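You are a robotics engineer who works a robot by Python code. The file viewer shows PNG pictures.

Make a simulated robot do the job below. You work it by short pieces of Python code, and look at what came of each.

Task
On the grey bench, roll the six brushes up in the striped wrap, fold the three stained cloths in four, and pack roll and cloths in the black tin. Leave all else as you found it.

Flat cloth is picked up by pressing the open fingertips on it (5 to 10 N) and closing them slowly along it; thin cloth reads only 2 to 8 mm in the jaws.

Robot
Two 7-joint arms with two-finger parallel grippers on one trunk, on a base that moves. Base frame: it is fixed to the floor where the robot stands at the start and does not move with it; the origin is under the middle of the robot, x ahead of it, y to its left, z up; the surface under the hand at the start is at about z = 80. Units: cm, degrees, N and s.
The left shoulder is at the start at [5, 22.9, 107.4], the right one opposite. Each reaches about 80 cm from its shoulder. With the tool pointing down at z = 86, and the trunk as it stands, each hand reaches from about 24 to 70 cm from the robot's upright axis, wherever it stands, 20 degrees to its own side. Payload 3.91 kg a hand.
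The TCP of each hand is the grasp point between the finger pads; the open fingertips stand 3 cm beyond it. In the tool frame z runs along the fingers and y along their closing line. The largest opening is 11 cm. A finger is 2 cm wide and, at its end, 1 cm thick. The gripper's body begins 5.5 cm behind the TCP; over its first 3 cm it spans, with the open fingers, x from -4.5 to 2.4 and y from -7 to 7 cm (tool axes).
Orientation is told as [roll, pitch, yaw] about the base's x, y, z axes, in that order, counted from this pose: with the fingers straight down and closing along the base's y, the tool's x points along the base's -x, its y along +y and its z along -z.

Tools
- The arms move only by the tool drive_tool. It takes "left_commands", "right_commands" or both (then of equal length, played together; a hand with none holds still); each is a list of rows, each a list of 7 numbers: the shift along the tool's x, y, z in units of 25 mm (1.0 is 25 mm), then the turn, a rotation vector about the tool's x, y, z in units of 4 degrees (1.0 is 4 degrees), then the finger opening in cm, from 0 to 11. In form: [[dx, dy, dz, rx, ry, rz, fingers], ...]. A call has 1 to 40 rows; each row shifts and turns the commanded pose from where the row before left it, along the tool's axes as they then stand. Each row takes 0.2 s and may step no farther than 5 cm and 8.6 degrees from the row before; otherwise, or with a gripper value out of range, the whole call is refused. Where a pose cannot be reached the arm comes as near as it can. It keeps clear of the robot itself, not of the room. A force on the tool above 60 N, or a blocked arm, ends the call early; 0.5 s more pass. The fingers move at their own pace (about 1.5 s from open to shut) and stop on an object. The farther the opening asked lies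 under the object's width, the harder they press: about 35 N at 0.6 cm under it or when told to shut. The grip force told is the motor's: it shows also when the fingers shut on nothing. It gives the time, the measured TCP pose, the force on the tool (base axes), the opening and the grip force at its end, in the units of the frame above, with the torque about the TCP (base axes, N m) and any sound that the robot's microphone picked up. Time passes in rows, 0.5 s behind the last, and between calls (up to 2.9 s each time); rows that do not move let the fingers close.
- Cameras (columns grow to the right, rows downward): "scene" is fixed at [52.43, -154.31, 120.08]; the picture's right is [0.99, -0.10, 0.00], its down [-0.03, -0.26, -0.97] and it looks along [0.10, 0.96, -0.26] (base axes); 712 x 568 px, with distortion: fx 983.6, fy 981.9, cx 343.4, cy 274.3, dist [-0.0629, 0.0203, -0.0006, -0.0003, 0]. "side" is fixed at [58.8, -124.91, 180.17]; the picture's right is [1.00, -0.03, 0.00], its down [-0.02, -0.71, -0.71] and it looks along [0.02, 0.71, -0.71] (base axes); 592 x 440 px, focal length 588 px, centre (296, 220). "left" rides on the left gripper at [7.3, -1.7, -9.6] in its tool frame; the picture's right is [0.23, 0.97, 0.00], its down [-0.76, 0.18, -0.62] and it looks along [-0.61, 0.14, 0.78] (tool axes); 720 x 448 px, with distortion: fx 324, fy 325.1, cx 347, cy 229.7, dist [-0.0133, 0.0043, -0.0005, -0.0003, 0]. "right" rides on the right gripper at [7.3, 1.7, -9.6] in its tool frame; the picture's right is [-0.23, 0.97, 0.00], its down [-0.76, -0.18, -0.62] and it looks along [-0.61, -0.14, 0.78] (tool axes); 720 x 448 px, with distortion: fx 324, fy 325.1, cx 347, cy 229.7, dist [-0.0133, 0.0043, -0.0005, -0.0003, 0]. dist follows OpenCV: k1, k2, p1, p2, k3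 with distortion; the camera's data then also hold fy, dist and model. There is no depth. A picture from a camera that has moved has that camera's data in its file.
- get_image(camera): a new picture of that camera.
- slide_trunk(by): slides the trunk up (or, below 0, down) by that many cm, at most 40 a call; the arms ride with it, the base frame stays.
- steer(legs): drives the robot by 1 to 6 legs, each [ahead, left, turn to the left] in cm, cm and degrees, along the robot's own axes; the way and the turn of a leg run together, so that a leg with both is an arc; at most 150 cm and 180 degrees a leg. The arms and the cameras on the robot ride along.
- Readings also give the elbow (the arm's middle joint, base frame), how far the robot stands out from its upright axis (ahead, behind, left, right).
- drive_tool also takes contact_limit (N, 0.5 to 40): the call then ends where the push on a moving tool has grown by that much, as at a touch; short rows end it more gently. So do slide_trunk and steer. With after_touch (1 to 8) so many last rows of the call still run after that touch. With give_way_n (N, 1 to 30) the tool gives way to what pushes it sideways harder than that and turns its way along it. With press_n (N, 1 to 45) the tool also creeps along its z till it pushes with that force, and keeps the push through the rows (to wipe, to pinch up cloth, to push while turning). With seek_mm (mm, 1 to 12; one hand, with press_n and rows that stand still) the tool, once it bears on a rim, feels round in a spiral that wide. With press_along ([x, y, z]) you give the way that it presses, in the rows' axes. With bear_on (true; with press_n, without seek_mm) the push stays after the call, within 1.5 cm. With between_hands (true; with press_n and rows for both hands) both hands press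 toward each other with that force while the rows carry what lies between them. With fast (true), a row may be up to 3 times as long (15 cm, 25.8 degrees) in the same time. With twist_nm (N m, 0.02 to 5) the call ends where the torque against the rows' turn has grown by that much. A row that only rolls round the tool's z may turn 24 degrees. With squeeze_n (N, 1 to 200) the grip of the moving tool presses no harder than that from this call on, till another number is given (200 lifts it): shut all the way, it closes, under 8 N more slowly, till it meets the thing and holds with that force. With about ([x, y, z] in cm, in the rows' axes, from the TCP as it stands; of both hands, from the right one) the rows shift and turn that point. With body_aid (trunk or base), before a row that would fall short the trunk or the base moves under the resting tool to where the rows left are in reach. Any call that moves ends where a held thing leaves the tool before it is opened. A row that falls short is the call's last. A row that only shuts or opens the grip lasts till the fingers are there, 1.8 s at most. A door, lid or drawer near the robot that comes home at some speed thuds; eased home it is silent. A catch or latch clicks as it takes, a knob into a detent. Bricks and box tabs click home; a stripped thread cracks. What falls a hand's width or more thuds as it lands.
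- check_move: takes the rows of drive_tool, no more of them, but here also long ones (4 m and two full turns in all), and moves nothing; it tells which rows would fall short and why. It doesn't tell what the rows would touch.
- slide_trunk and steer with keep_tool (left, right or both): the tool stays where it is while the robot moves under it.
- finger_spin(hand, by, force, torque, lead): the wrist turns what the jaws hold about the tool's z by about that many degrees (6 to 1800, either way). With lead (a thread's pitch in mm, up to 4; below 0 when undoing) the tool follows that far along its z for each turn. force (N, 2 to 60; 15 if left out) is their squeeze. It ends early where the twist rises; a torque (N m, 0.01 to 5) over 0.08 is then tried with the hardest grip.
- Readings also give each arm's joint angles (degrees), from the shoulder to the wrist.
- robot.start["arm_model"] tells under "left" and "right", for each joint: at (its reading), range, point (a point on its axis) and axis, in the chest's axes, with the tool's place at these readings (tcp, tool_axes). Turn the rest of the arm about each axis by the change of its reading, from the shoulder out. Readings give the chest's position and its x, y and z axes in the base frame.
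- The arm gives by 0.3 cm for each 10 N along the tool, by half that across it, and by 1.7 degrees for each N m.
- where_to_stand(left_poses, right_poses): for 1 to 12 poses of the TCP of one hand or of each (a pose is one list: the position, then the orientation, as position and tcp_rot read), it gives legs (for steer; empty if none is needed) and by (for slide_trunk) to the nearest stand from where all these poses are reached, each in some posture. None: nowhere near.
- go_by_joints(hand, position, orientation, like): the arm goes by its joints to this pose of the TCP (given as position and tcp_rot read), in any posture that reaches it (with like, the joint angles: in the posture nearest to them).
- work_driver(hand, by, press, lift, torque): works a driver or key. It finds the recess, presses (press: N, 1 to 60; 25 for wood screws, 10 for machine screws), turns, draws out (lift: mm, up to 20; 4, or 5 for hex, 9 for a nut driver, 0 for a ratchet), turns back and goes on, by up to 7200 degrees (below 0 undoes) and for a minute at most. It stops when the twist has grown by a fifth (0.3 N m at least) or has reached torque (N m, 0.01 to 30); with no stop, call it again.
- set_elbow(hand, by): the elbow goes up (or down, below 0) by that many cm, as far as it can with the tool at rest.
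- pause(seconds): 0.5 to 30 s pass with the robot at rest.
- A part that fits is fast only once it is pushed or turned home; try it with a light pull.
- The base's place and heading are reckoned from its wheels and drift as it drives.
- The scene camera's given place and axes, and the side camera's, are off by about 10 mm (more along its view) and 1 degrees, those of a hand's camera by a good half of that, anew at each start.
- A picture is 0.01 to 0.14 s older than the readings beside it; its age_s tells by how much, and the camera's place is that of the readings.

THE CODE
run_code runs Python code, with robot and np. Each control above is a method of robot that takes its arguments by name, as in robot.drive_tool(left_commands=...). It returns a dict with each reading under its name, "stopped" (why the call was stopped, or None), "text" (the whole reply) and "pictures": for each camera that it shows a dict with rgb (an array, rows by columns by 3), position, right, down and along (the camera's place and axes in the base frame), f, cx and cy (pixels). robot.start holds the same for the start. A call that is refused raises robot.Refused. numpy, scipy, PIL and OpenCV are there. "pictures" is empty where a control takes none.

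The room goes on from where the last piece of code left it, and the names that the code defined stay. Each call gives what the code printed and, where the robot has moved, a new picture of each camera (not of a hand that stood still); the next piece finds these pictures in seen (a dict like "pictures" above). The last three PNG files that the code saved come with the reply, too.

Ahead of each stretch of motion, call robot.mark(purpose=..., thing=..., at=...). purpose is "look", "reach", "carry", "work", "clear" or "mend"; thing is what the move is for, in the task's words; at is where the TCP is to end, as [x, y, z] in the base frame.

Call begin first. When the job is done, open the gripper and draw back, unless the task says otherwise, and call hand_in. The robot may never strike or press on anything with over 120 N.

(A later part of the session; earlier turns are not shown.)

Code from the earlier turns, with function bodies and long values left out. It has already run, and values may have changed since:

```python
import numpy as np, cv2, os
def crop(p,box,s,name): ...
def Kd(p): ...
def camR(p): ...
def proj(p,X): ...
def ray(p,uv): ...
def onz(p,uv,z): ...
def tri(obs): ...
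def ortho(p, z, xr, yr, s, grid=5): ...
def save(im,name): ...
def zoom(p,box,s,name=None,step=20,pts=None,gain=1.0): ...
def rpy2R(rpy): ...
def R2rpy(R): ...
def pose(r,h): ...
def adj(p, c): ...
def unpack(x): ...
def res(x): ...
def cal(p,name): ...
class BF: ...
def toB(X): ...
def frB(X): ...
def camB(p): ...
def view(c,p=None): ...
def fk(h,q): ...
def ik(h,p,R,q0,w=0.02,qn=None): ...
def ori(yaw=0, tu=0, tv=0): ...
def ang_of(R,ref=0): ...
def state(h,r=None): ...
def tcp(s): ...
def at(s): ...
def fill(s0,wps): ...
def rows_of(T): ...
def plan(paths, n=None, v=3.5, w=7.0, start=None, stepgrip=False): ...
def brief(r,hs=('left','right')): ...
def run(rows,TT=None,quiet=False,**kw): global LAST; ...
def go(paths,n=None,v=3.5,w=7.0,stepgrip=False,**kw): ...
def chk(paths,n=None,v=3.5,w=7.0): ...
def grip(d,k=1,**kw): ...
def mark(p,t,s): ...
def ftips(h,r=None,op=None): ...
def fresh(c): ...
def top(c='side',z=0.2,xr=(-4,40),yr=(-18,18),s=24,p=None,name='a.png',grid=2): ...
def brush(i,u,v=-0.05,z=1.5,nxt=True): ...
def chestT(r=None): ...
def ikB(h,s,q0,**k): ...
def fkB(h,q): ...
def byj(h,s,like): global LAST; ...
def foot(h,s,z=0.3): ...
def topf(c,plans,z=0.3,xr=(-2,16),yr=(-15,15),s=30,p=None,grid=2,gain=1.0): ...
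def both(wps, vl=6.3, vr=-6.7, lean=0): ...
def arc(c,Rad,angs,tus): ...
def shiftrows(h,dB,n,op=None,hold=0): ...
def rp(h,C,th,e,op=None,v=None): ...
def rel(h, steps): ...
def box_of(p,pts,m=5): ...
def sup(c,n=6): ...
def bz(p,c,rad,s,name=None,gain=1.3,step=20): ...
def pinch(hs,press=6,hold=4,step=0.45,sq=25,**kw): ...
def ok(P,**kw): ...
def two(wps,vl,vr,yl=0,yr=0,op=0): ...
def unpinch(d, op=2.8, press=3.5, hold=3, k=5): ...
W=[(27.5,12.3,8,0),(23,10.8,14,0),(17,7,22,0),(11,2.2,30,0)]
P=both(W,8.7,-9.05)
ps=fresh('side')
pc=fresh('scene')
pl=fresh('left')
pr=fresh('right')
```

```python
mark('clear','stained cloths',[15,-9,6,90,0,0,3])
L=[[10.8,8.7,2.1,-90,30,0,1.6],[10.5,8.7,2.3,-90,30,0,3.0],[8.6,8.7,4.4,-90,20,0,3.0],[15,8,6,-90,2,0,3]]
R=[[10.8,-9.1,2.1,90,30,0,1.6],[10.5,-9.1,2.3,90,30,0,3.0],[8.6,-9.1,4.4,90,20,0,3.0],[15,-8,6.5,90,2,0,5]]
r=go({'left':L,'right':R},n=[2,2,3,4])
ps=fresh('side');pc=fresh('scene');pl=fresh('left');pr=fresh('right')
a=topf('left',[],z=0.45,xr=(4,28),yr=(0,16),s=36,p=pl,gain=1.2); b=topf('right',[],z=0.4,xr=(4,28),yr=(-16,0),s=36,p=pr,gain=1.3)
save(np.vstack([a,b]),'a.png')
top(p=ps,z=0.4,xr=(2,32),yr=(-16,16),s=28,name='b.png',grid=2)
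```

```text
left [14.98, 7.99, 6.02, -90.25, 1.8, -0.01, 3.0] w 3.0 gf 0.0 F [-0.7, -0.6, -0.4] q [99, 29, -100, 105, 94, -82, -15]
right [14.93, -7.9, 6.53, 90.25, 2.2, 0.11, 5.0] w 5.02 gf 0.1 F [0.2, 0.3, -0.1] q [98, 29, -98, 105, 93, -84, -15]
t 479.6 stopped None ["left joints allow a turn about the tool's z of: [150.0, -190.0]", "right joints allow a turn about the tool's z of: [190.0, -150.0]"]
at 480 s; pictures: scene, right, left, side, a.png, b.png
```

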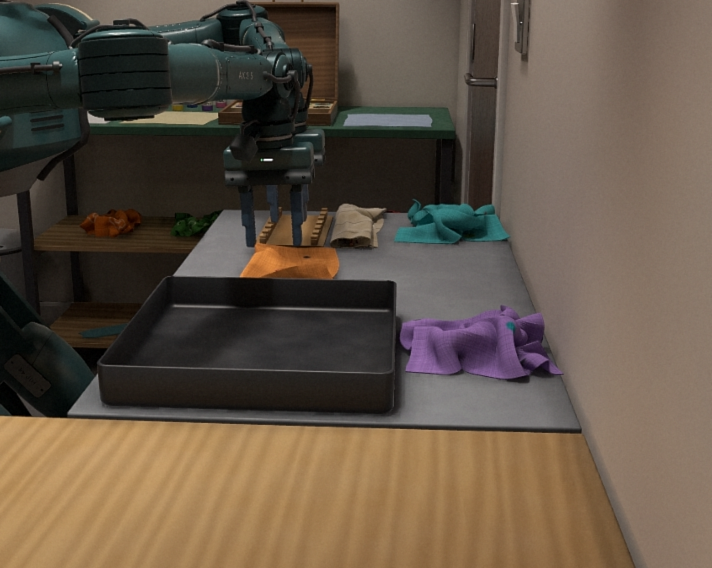

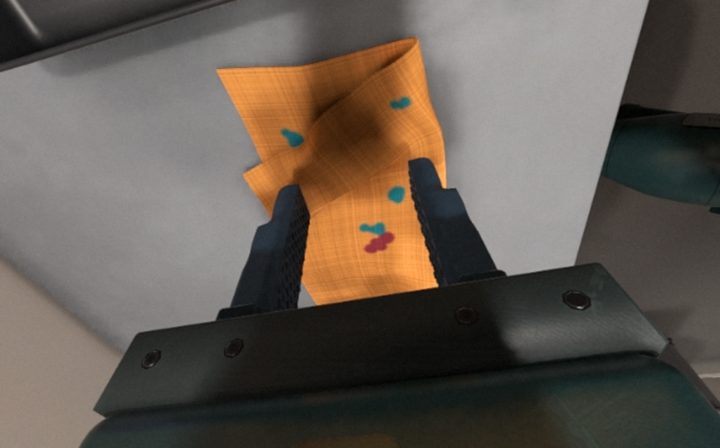

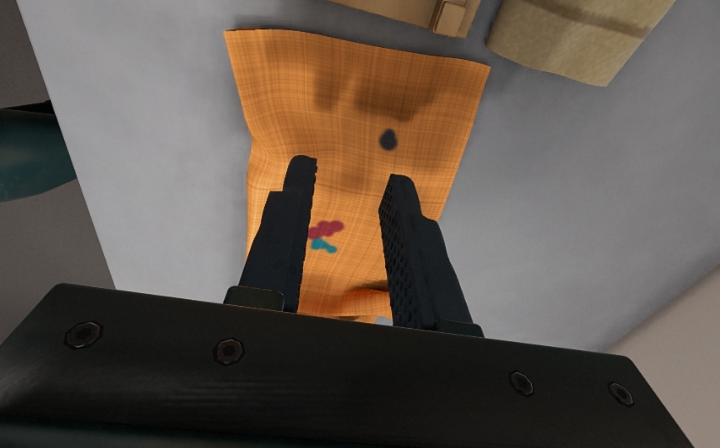

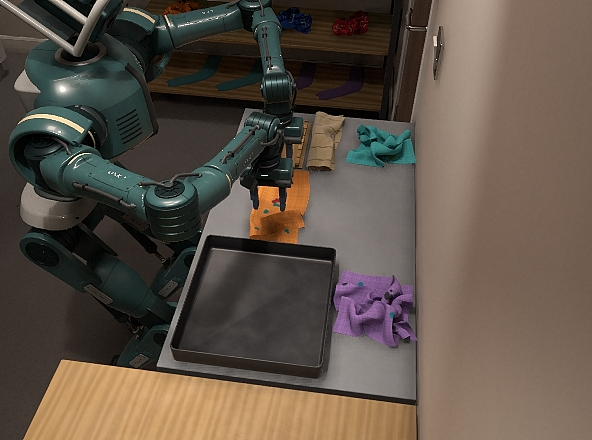

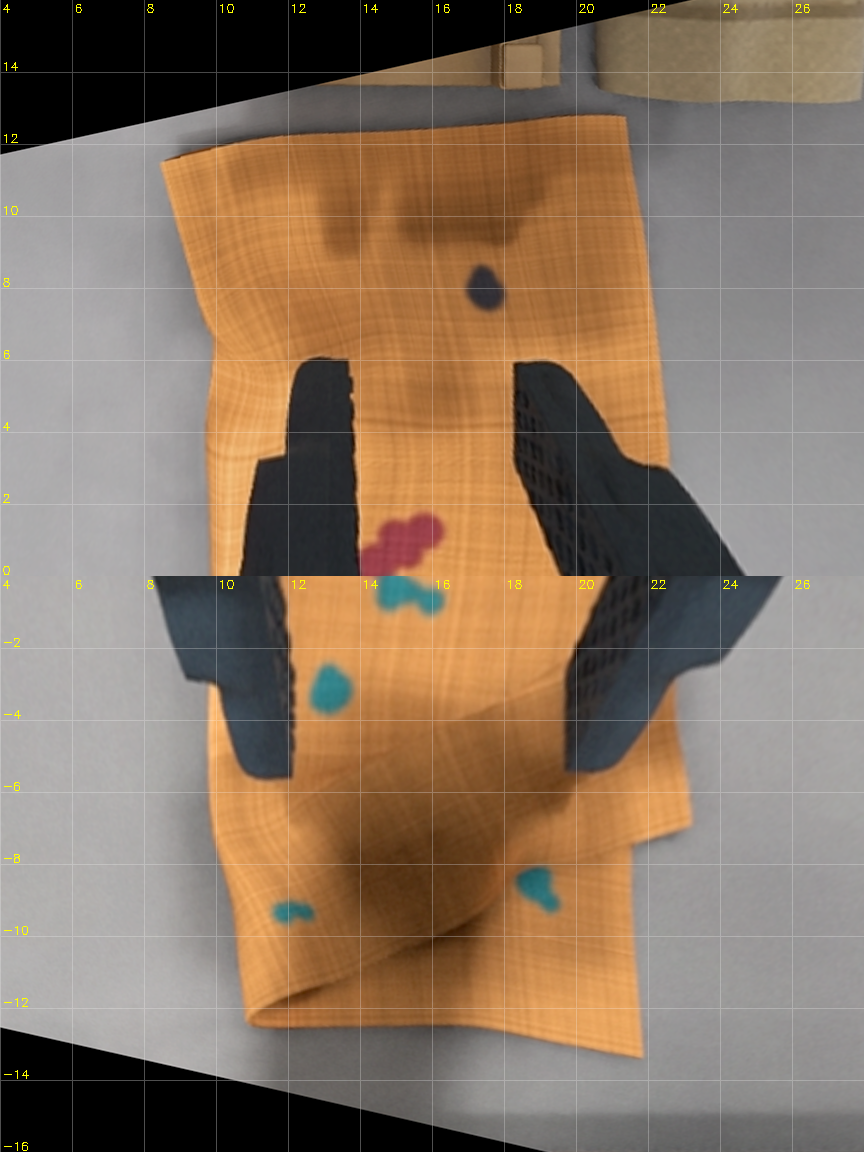

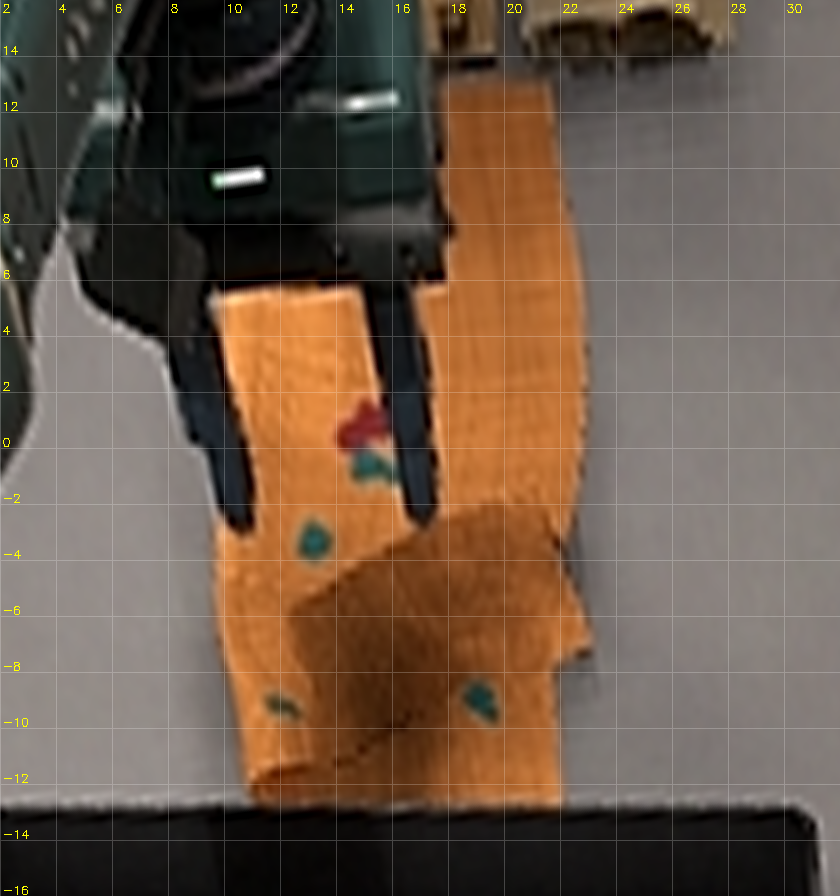

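```python
mark('work','stained cloths',[22.7,-11.7,0.2,90,0,0,0])
L=[[18.5,8,3,-90,0,0,3],[19,8,1.0,-90,0,0,3]]
R=[[21.5,-6.8,3.5,90,0,0,0],[22.7,-6.3,1.0,90,0,0,0]]
r=go({'left':L,'right':R},n=[4,4],stepgrip=True)
rows={'left':rel('left',[((0,0,0),3)]*5+[((0,0,0),3)]*8),'right':rel('right',[((0,0,0),0)]*5+[((0,-5.5/7,0),0)]*7+[((0,0,0),0)])}
r=run(rows,press_n=3)
ps=fresh('side');pc=fresh('scene');pl=fresh('left');pr=fresh('right')
b=topf('right',[],z=0.4,xr=(4,28),yr=(-16,0),s=36,p=pr,gain=1.3); save(b,'a.png')
top(p=ps,z=0.4,xr=(2,32),yr=(-16,16),s=28,name='b.png',grid=2)
```

```text
left [19.12, 8.05, 0.98, -90.05, 0.3, -0.1, 3.0] w 3.0 gf 0.0 F [-0.5, -0.5, -0.2] q [92, 25, -102, 93, 91, -79, -23]
right [22.76, -6.36, 0.98, 89.85, -0.1, 0.0, 0.0] w 0.0 gf 27.2 F [0.3, 0.1, -0.2] q [90, 20, -99, 81, 91, -81, -29]
t 481.5 stopped None ["left joints allow a turn about the tool's z of: [140.0, -190.0]", "right joints allow a turn about the tool's z of: [200.0, -140.0]"]
left [19.05, 7.95, 0.49, -90.15, 0.4, -0.2, 3.0] w 3.0 gf 0.0 F [-0.4, -0.8, 2.3] q [92, 25, -102, 93, 91, -78, -23]
right [22.74, -11.91, 0.22, 89.85, 0.0, 0.2, 0.0] w 0.0 gf 27.5 F [0.9, 1.4, 2.5] q [89, 28, -99, 85, 90, -81, -33]
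t 484.4 stopped None ["left joints allow a turn about the tool's z of: [140.0, -190.0]", "right joints allow a turn about the tool's z of: [200.0, -140.0]"]
at 484 s; pictures: scene, right, left, side, a.png, b.png
```

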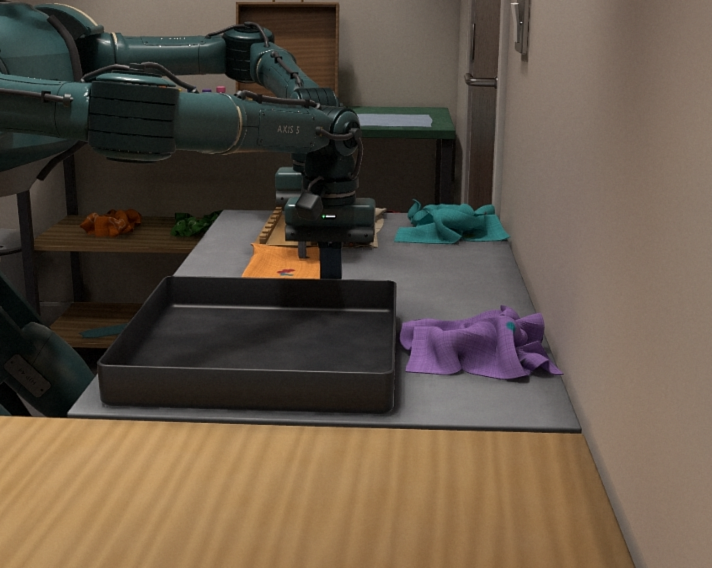

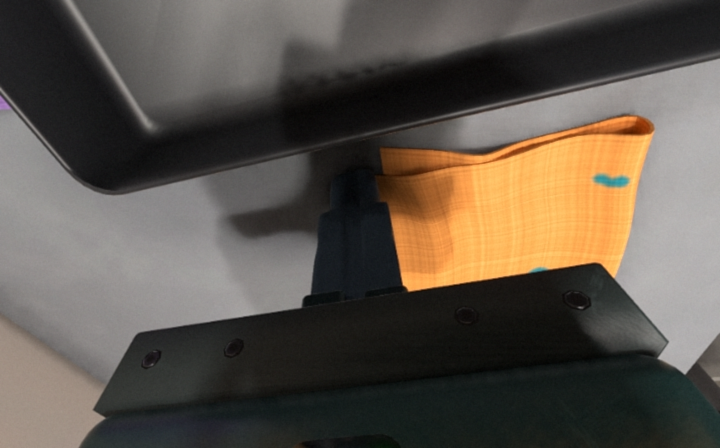

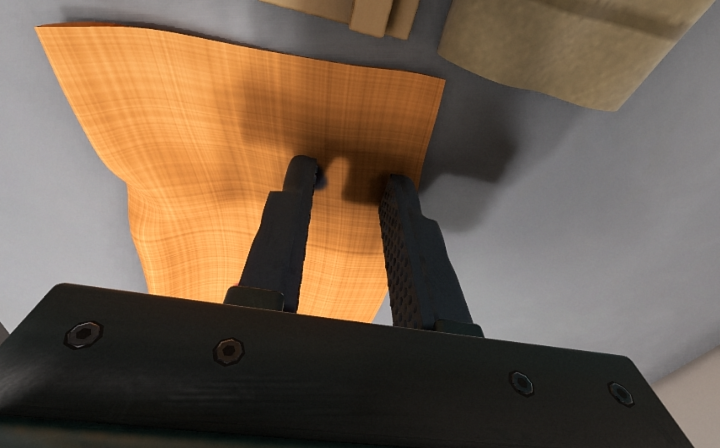

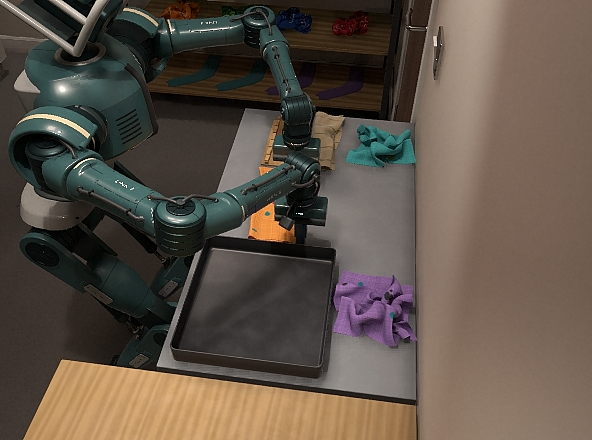

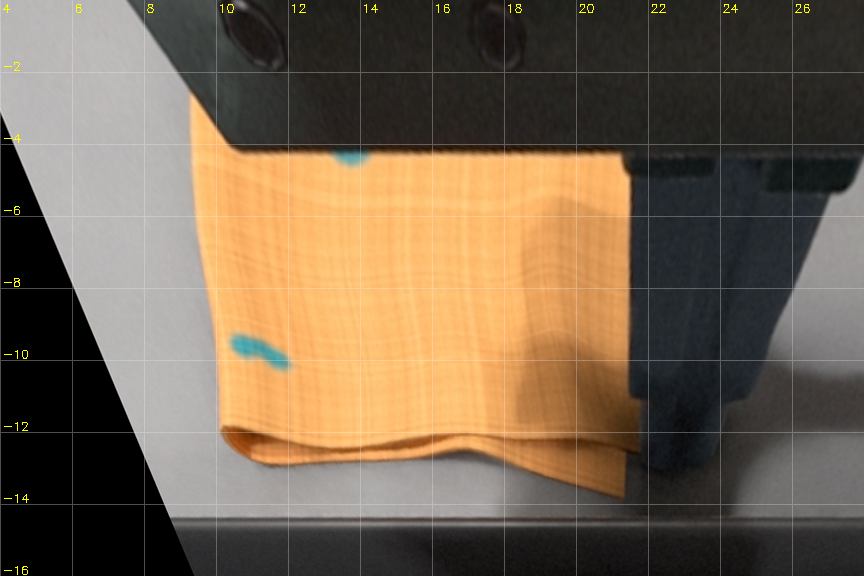

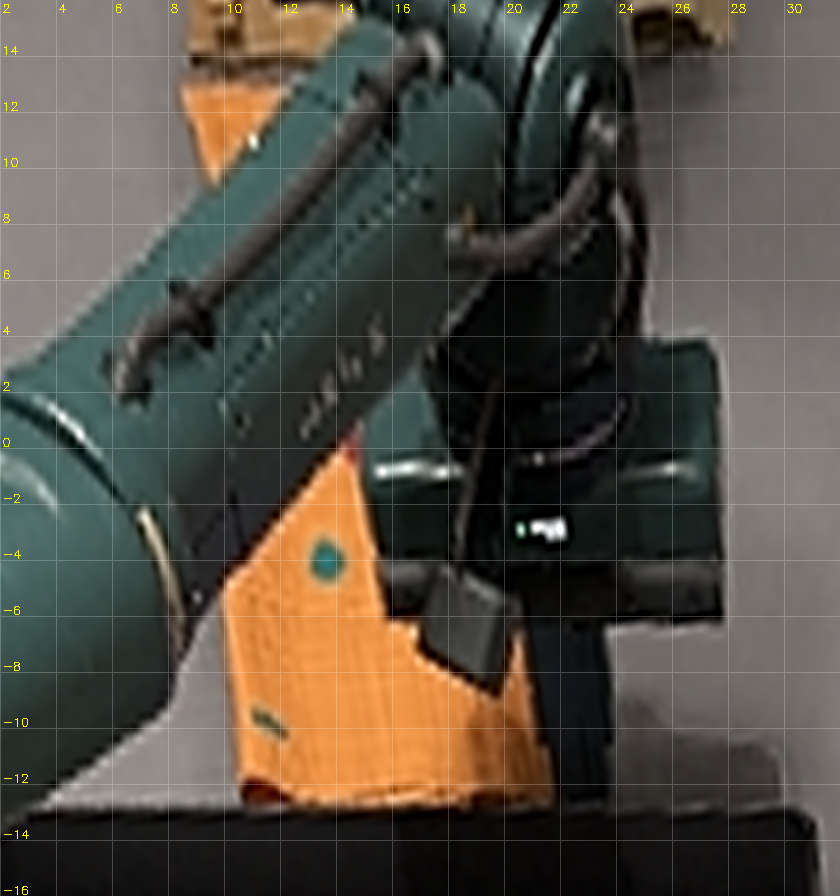

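```python
mark('reach','stained cloths',[16.6,-0.3,0.8,0,22,0,3.6])
L=[[19,8.6,2.6,-90,0,-2,3],[20,17,7,-90,0,-3,3],[22,22,8.5,-90,0,0,3]]
R=[[22.4,-11.5,2.4,82,2,0,0.0],[18.5,-5,4.5,35,14,0,2.8],[16.3,-0.4,2.6,0,22,0,3.6]]
ok({'left':L,'right':R})
r=go({'left':L,'right':R})
ps=fresh('side');pr=fresh('right');pl=fresh('left')
S=[16.6,-0.3,0.8,0,22,0,3.6]
save(np.hstack([topf('side',[S],z=0.5,xr=(6,28),yr=(-16,16),s=28,p=ps),topf('right',[S],z=0.45,xr=(6,28),yr=(-16,16),s=28,p=pr,gain=1.3),topf('left',[S],z=0.5,xr=(6,28),yr=(-16,16),s=28,p=pl,gain=1.2)]),'a.png')
```

```text
17 rows: every row is in reach
left [21.96, 22.11, 8.37, -89.85, -0.5, 0.2, 3.0] w 3.0 gf 0.0 F [-0.7, -0.7, -0.2] q [99, 43, -98, 91, 97, -88, -42]
right [16.33, -0.42, 2.39, 0.23, 21.9, -0.31, 3.6] w 3.54 gf 0.1 F [0.7, 0.1, -0.4] q [88, 17, -98, 108, 64, -84, 94]
t 488.3 stopped None ["left joints allow a turn about the tool's z of: [130.0, -210.0]", "right joints allow a turn about the tool's z of: [100.0, -270.0]"]
at 488 s; pictures: scene, right, left, side, a.png
```

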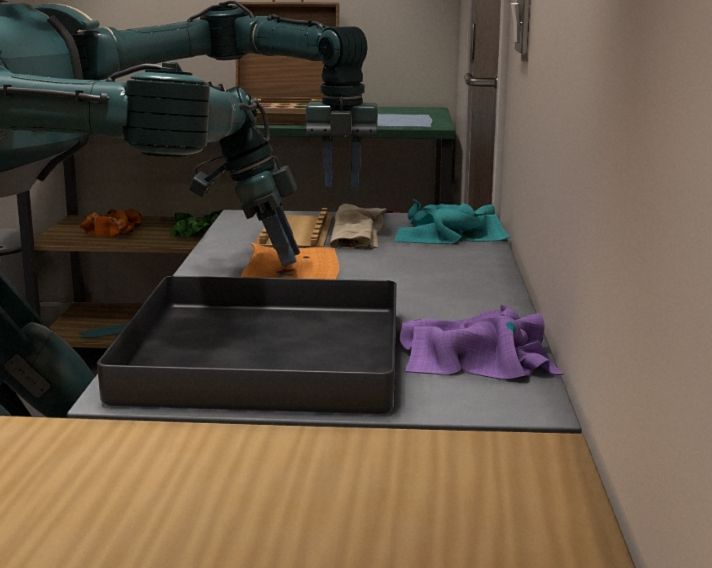

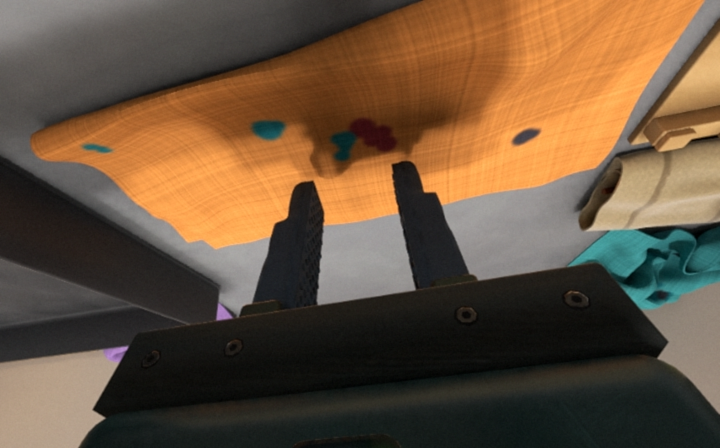

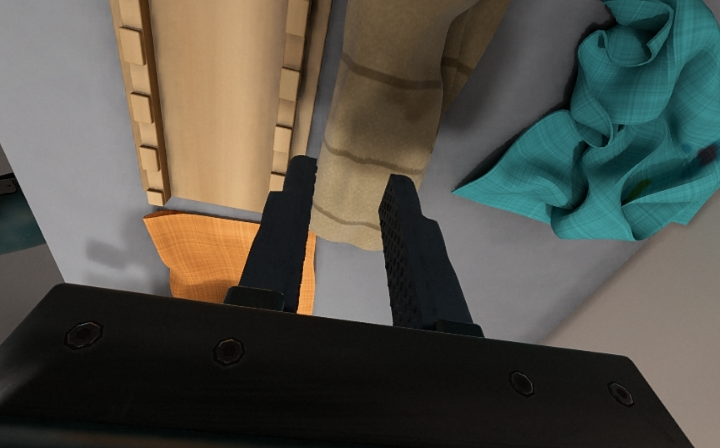

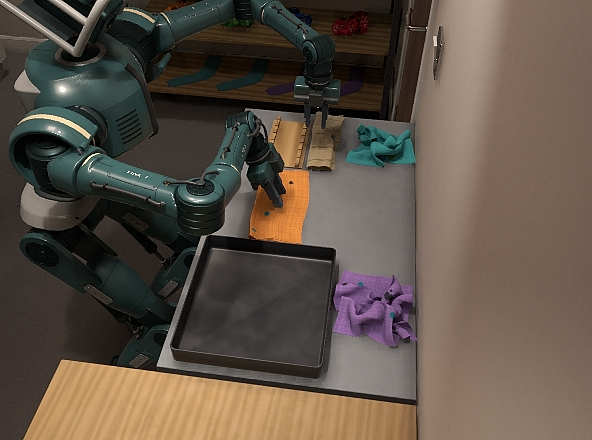

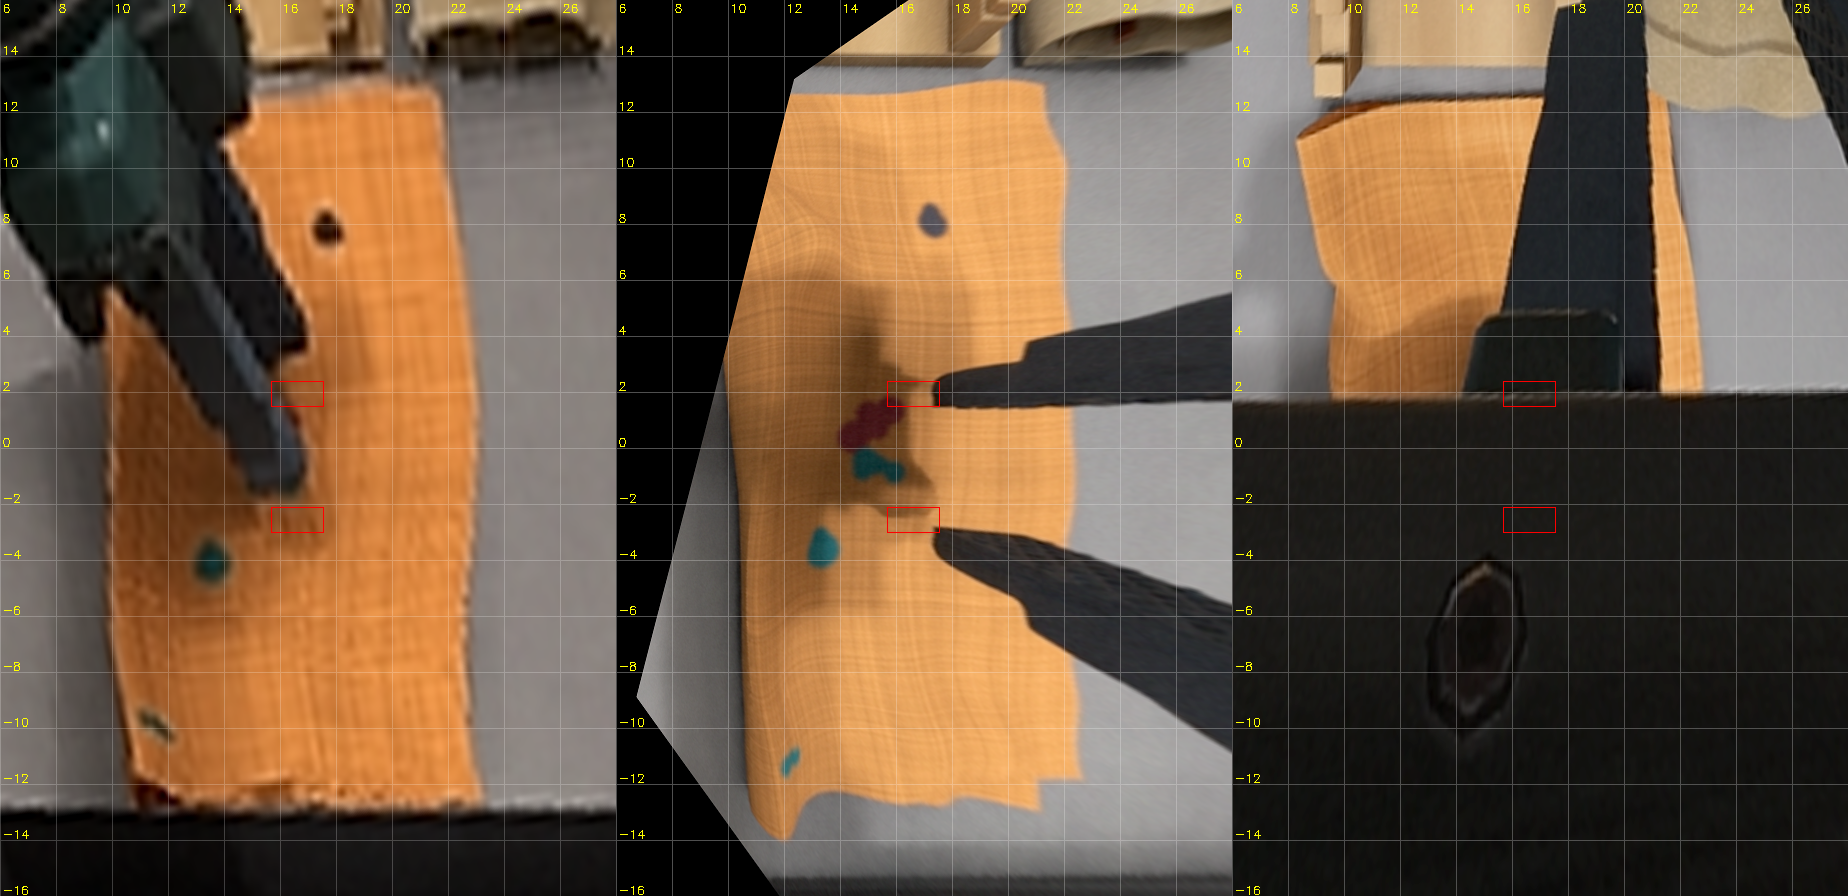

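```python
print(state('left'),state('right'))
p=sup('side',4)
save(zoom(p,(120,60,520,360),2.5,None) if False else p['rgb'],'side.png')
```

```text
[ 21.95634538  22.11262099   8.37013251 -89.8482595   -0.50052489
   0.19868271   3.        ] [16.32857828 -0.42327011  2.38655907  0.23196229 21.90143063 -0.30675003
  3.6       ]
at 488 s; pictures: side.png
```

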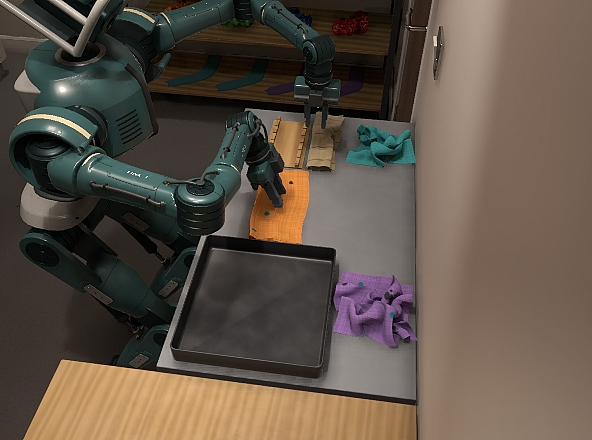

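```python
im=top(p=p,z=0.3,xr=(-4,50),yr=(-48,40),s=11,name='a.png',grid=5)
pr=fresh('right'); save(pr['rgb'],'r.png')
P={'right':[[16.6,-0.3,0.8,0,22,0,3.6],[16.6,-0.3,6,0,22,0,0],[19,-0.3,13.5,0,22,0,0],[42.2,-2,13.3,0,22,10,0],[42.2,-5,9.5,0,24,15,0],[42.2,-11,4.5,0,26,22,0],[42.2,-15,2,0,28,25,0]]}
chk(P)
```

```text
22 rows: every row is in reach
at 488 s; pictures: scene, side, a.png, r.png
```

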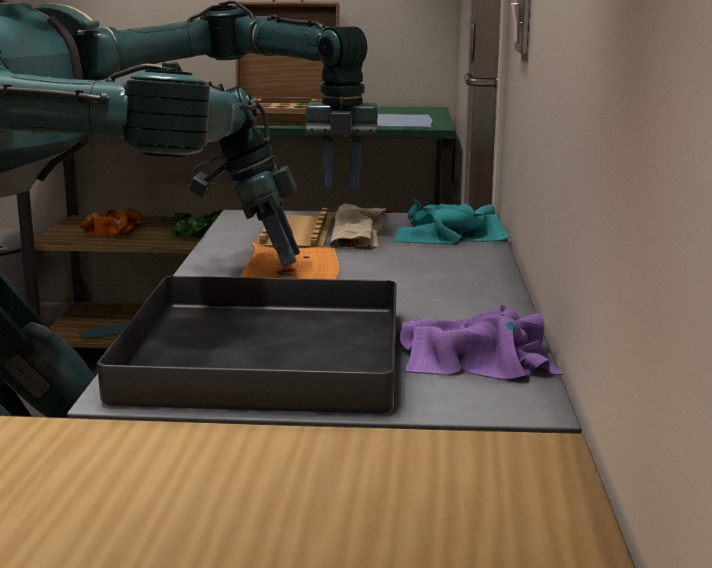

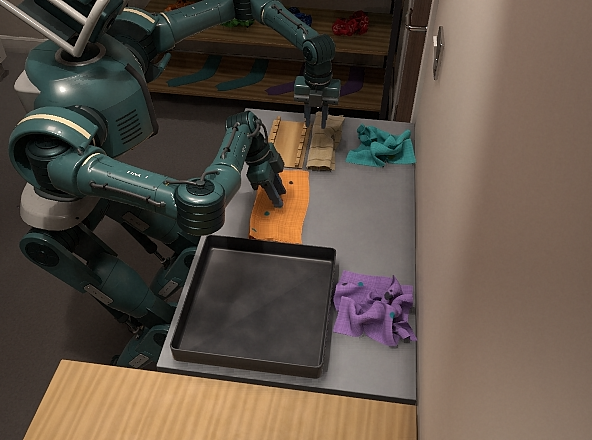

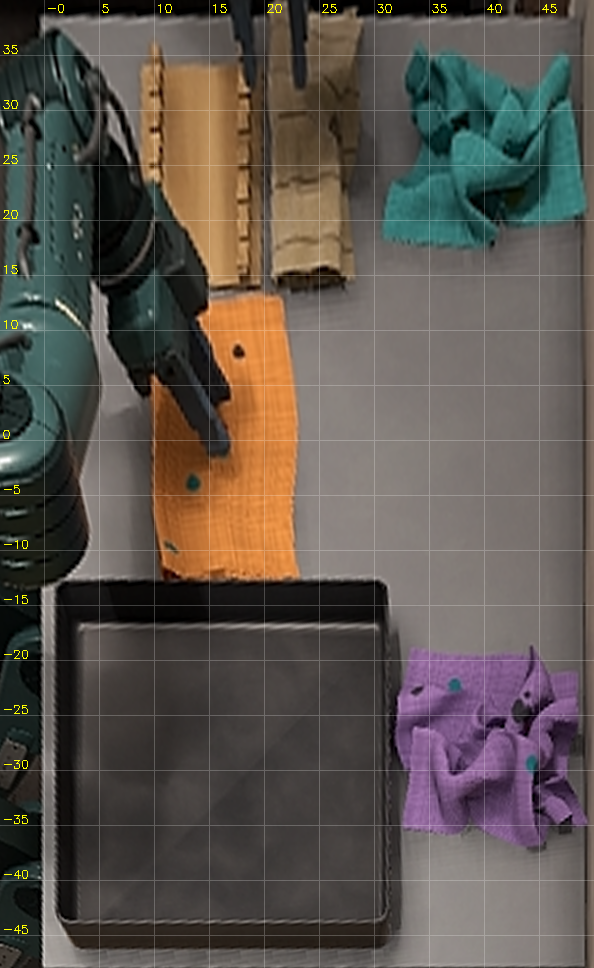

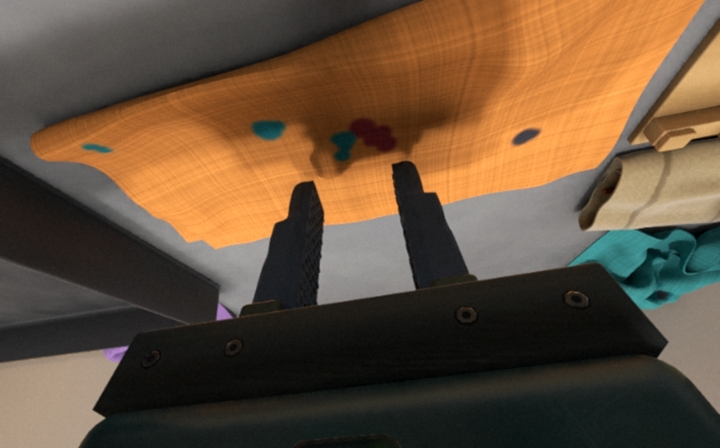

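```python
s=[16.6,-0.3,0.85,0,22,0,3.6]
mark('reach','orange cloth',s)
go({'right':[s]},n=[2])
r=pinch(['right'],press=5,press_along=list(tcp(state('right'))[1].T@np.array([0,0,-1.])))
print(state('right'))
save(bz(fresh('side'),np.array([16,0,1.]),16,900),'a.png')
```

```text
right [16.65, -0.29, 0.83, 0.23, 21.9, -0.31, 3.6] w 3.54 gf 0.0 F [0.7, 0.1, -0.1] q [87, 17, -99, 107, 62, -83, 94]
t 489.2 stopped None ["right joints allow a turn about the tool's z of: [110.0, -280.0]"]
right [16.66, -0.25, 0.68, -0.32, 22.3, -0.03, 0.0] w 0.22 gf 21.5 F [1.4, -0.8, 5.2] q [86, 17, -99, 107, 61, -83, 94]
t 492.4 stopped None ["right joints allow a turn about the tool's z of: [110.0, -280.0]"]
[16.65568353 -0.24677474  0.68437507 -0.32382316 22.30018987 -0.03281055
  0.        ]
at 492 s; pictures: scene, right, side, a.png
```

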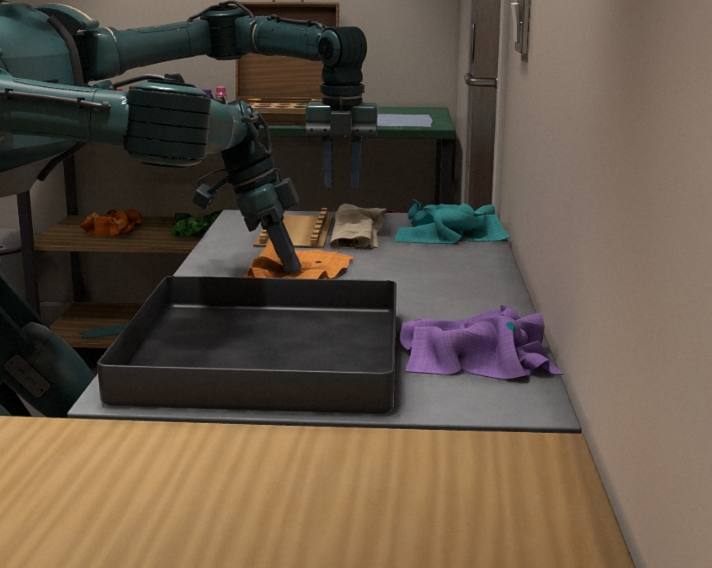

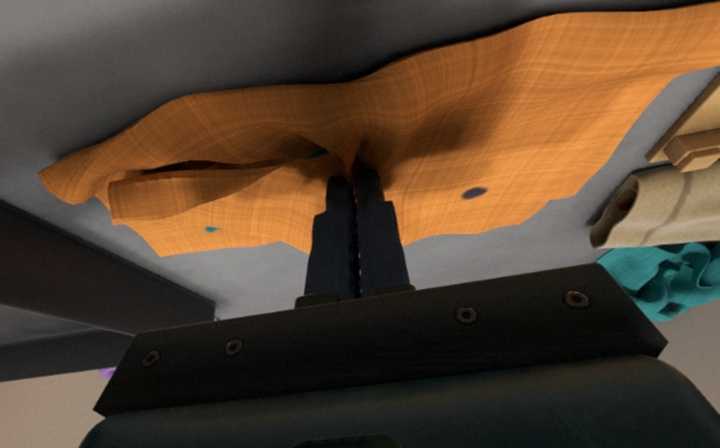

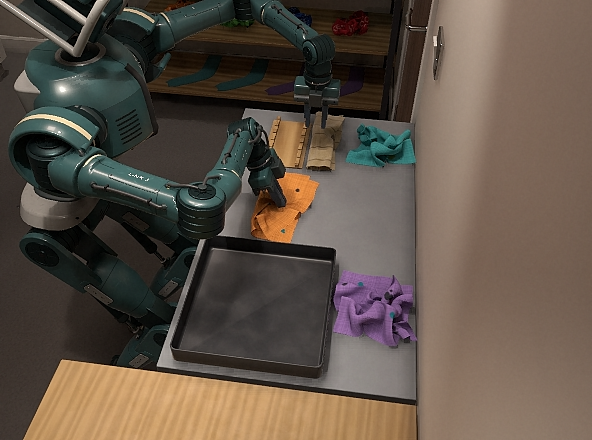

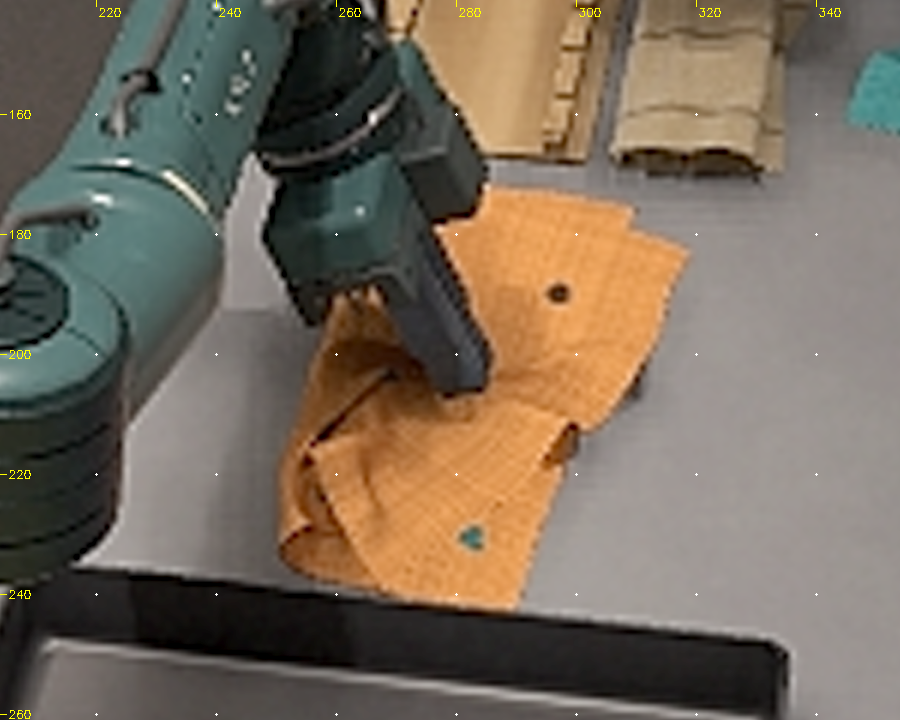

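```python
ps=sup('side',6); pr=sup('right',4); pl=sup('left',4); pc=sup('scene',6)
top(p=ps,z=0.4,xr=(4,30),yr=(-16,16),s=28,name='a.png')
save(zoom(pr,(20,0,720,300),2,None,step=0),'b.png')
save(np.vstack([zoom(pl,(0,0,720,448),1.3,None,step=0)[:, :930], zoom(pc,(225,225,380,295),6,None,step=0)[:, :930]]),'c.png')
```

```text
at 493 s; pictures: a.png, b.png, c.png
```

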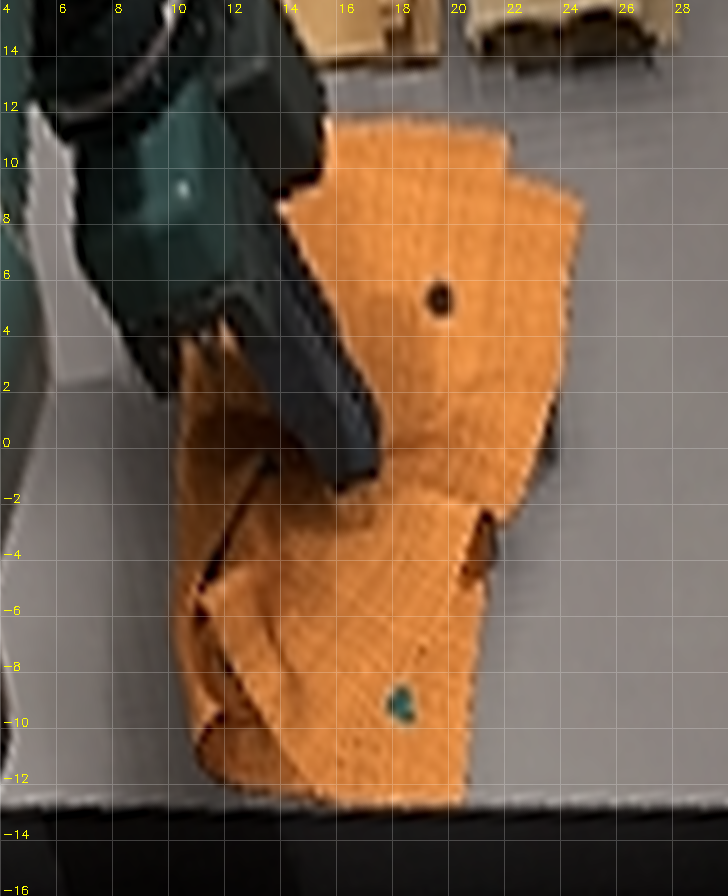

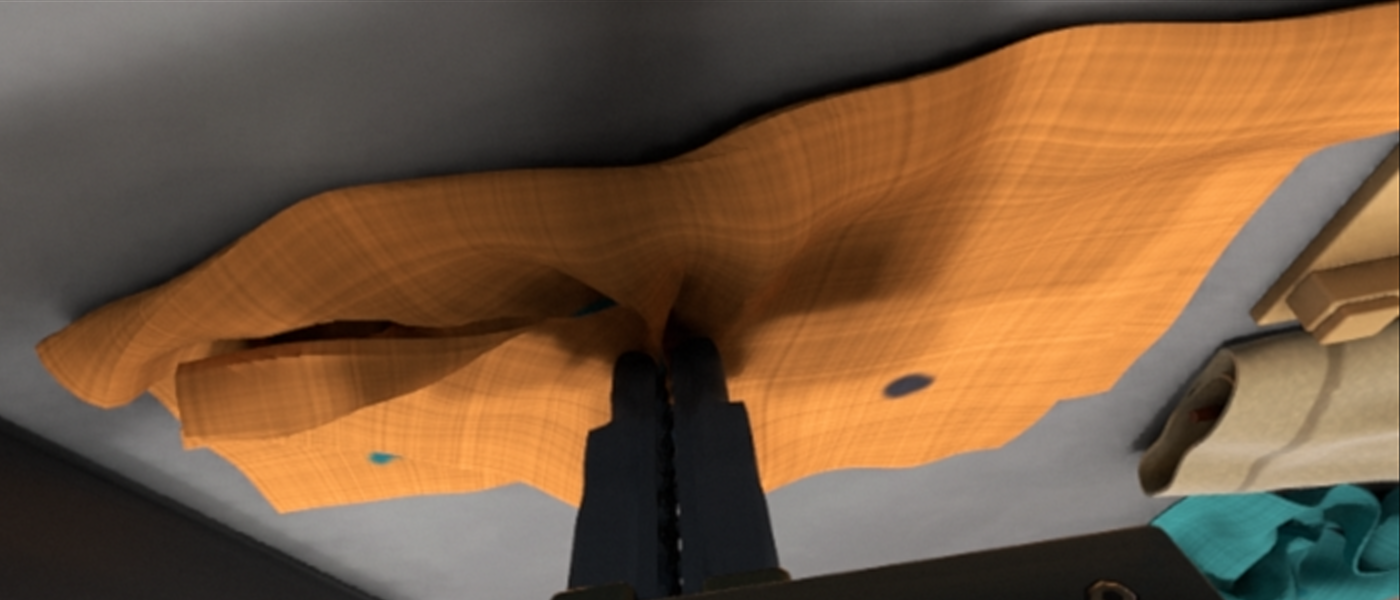

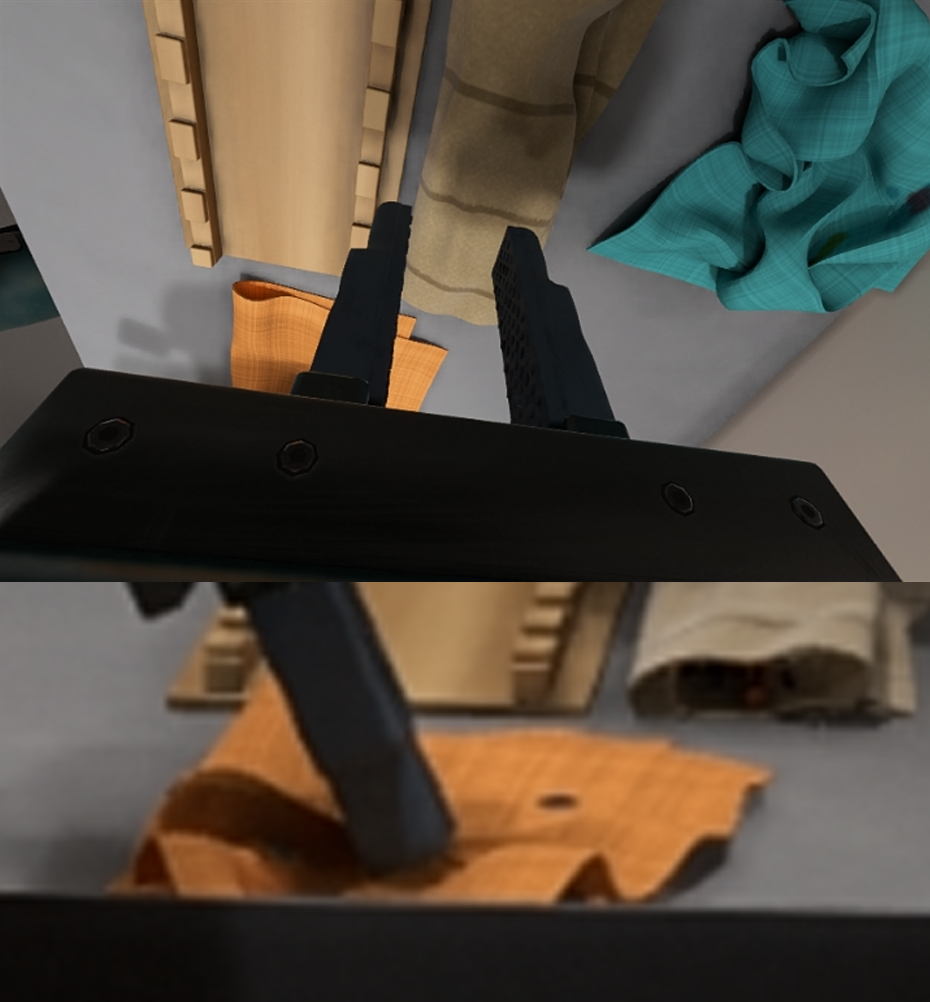

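```python
f=lambda x,y:(x/2+20,y/2)
for nm,q in dict(farright=(283,513),a=(185,447),b=(150,390),nearright=(40,348),stain=(380,458),notch=(520,482),topleft=(1003,446),botleft=(1112,389),stainL=(908,385),edge2=(215,448)).items():
    print(nm,onz(pr,[f(*q)],0.3)[0].round(1))
print(tri([(pr,f(180,365)),(ps,(256,215))]))
print(tri([(pr,f(380,458)),(ps,(282.3,230.6))]))
top(p=pr,z=0.3,xr=(6,28),yr=(-16,14),s=30,name='a.png')
save(zoom(pr,(20,90,380,290),4,None,step=0,gain=1.3),'b.png')
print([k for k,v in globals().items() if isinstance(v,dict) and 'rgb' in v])
```

```text
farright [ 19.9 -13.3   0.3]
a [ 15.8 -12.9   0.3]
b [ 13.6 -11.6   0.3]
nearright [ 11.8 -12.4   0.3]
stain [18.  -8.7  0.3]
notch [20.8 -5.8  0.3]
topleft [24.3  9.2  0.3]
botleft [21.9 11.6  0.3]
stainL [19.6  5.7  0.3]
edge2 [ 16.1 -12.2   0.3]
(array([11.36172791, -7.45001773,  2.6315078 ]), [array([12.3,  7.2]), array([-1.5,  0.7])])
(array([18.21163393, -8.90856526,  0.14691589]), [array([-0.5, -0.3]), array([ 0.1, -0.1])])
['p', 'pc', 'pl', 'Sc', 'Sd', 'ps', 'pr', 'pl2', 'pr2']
at 493 s; pictures: a.png, b.png
```

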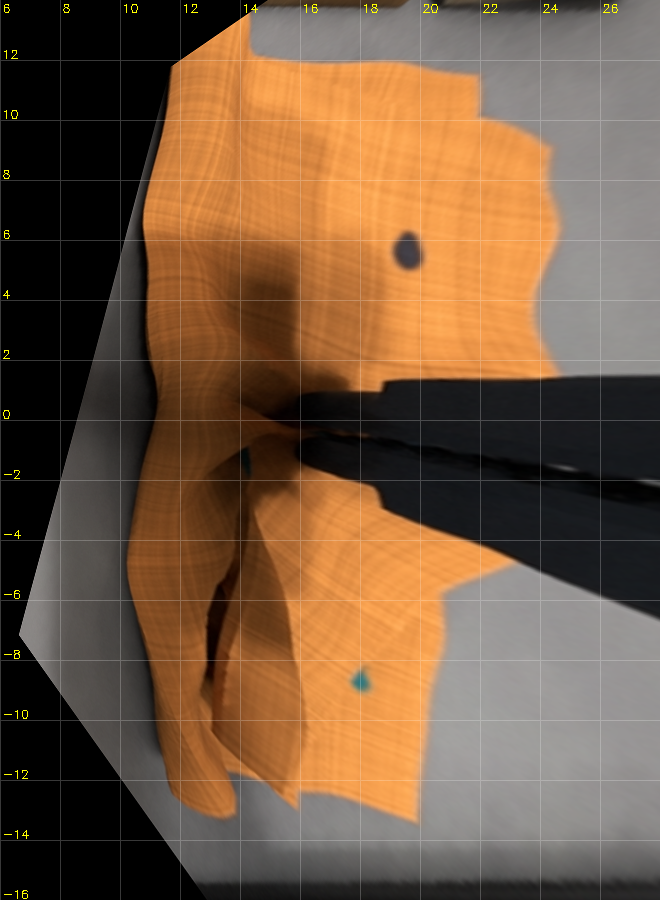

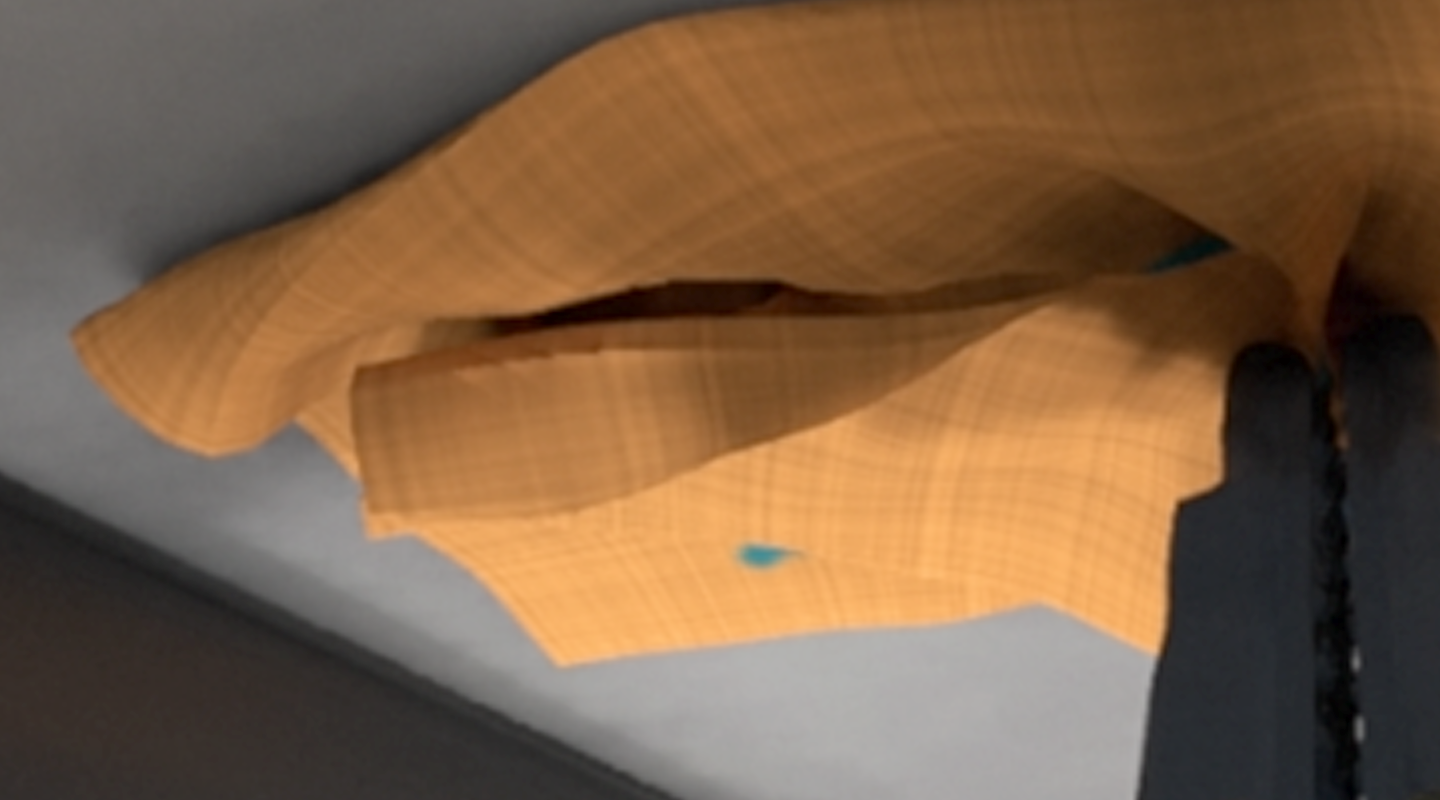

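```python
s=[14.6,-0.5,1.1,28,19.6,10.1,0]
print(tcp(s)[1][:,1].round(3))
P={'right':[s]}; ok(P,n=[8])
mark('mend','orange cloth',s)
go(P,n=[8])
ps=sup('side',4); pr=sup('right',3)
save(np.hstack([top(p=ps,z=0.4,xr=(5,28),yr=(-16,15),s=26,name=None),top(p=pr,z=0.4,xr=(5,28),yr=(-16,15),s=26,name=None)]),'a.png')
```

```text
[-0.494  0.869 -0.012]
8 rows: every row is in reach
right [14.5, -0.57, 0.82, 28.22, 19.25, 10.23, 0.0] w 0.22 gf 21.5 F [0.4, 0.4, -0.3] q [87, 25, -100, 115, 63, -71, 66]
t 494.4 stopped None ["right joints allow a turn about the tool's z of: [160.0, -260.0]"]
at 494 s; pictures: scene, right, side, a.png
```

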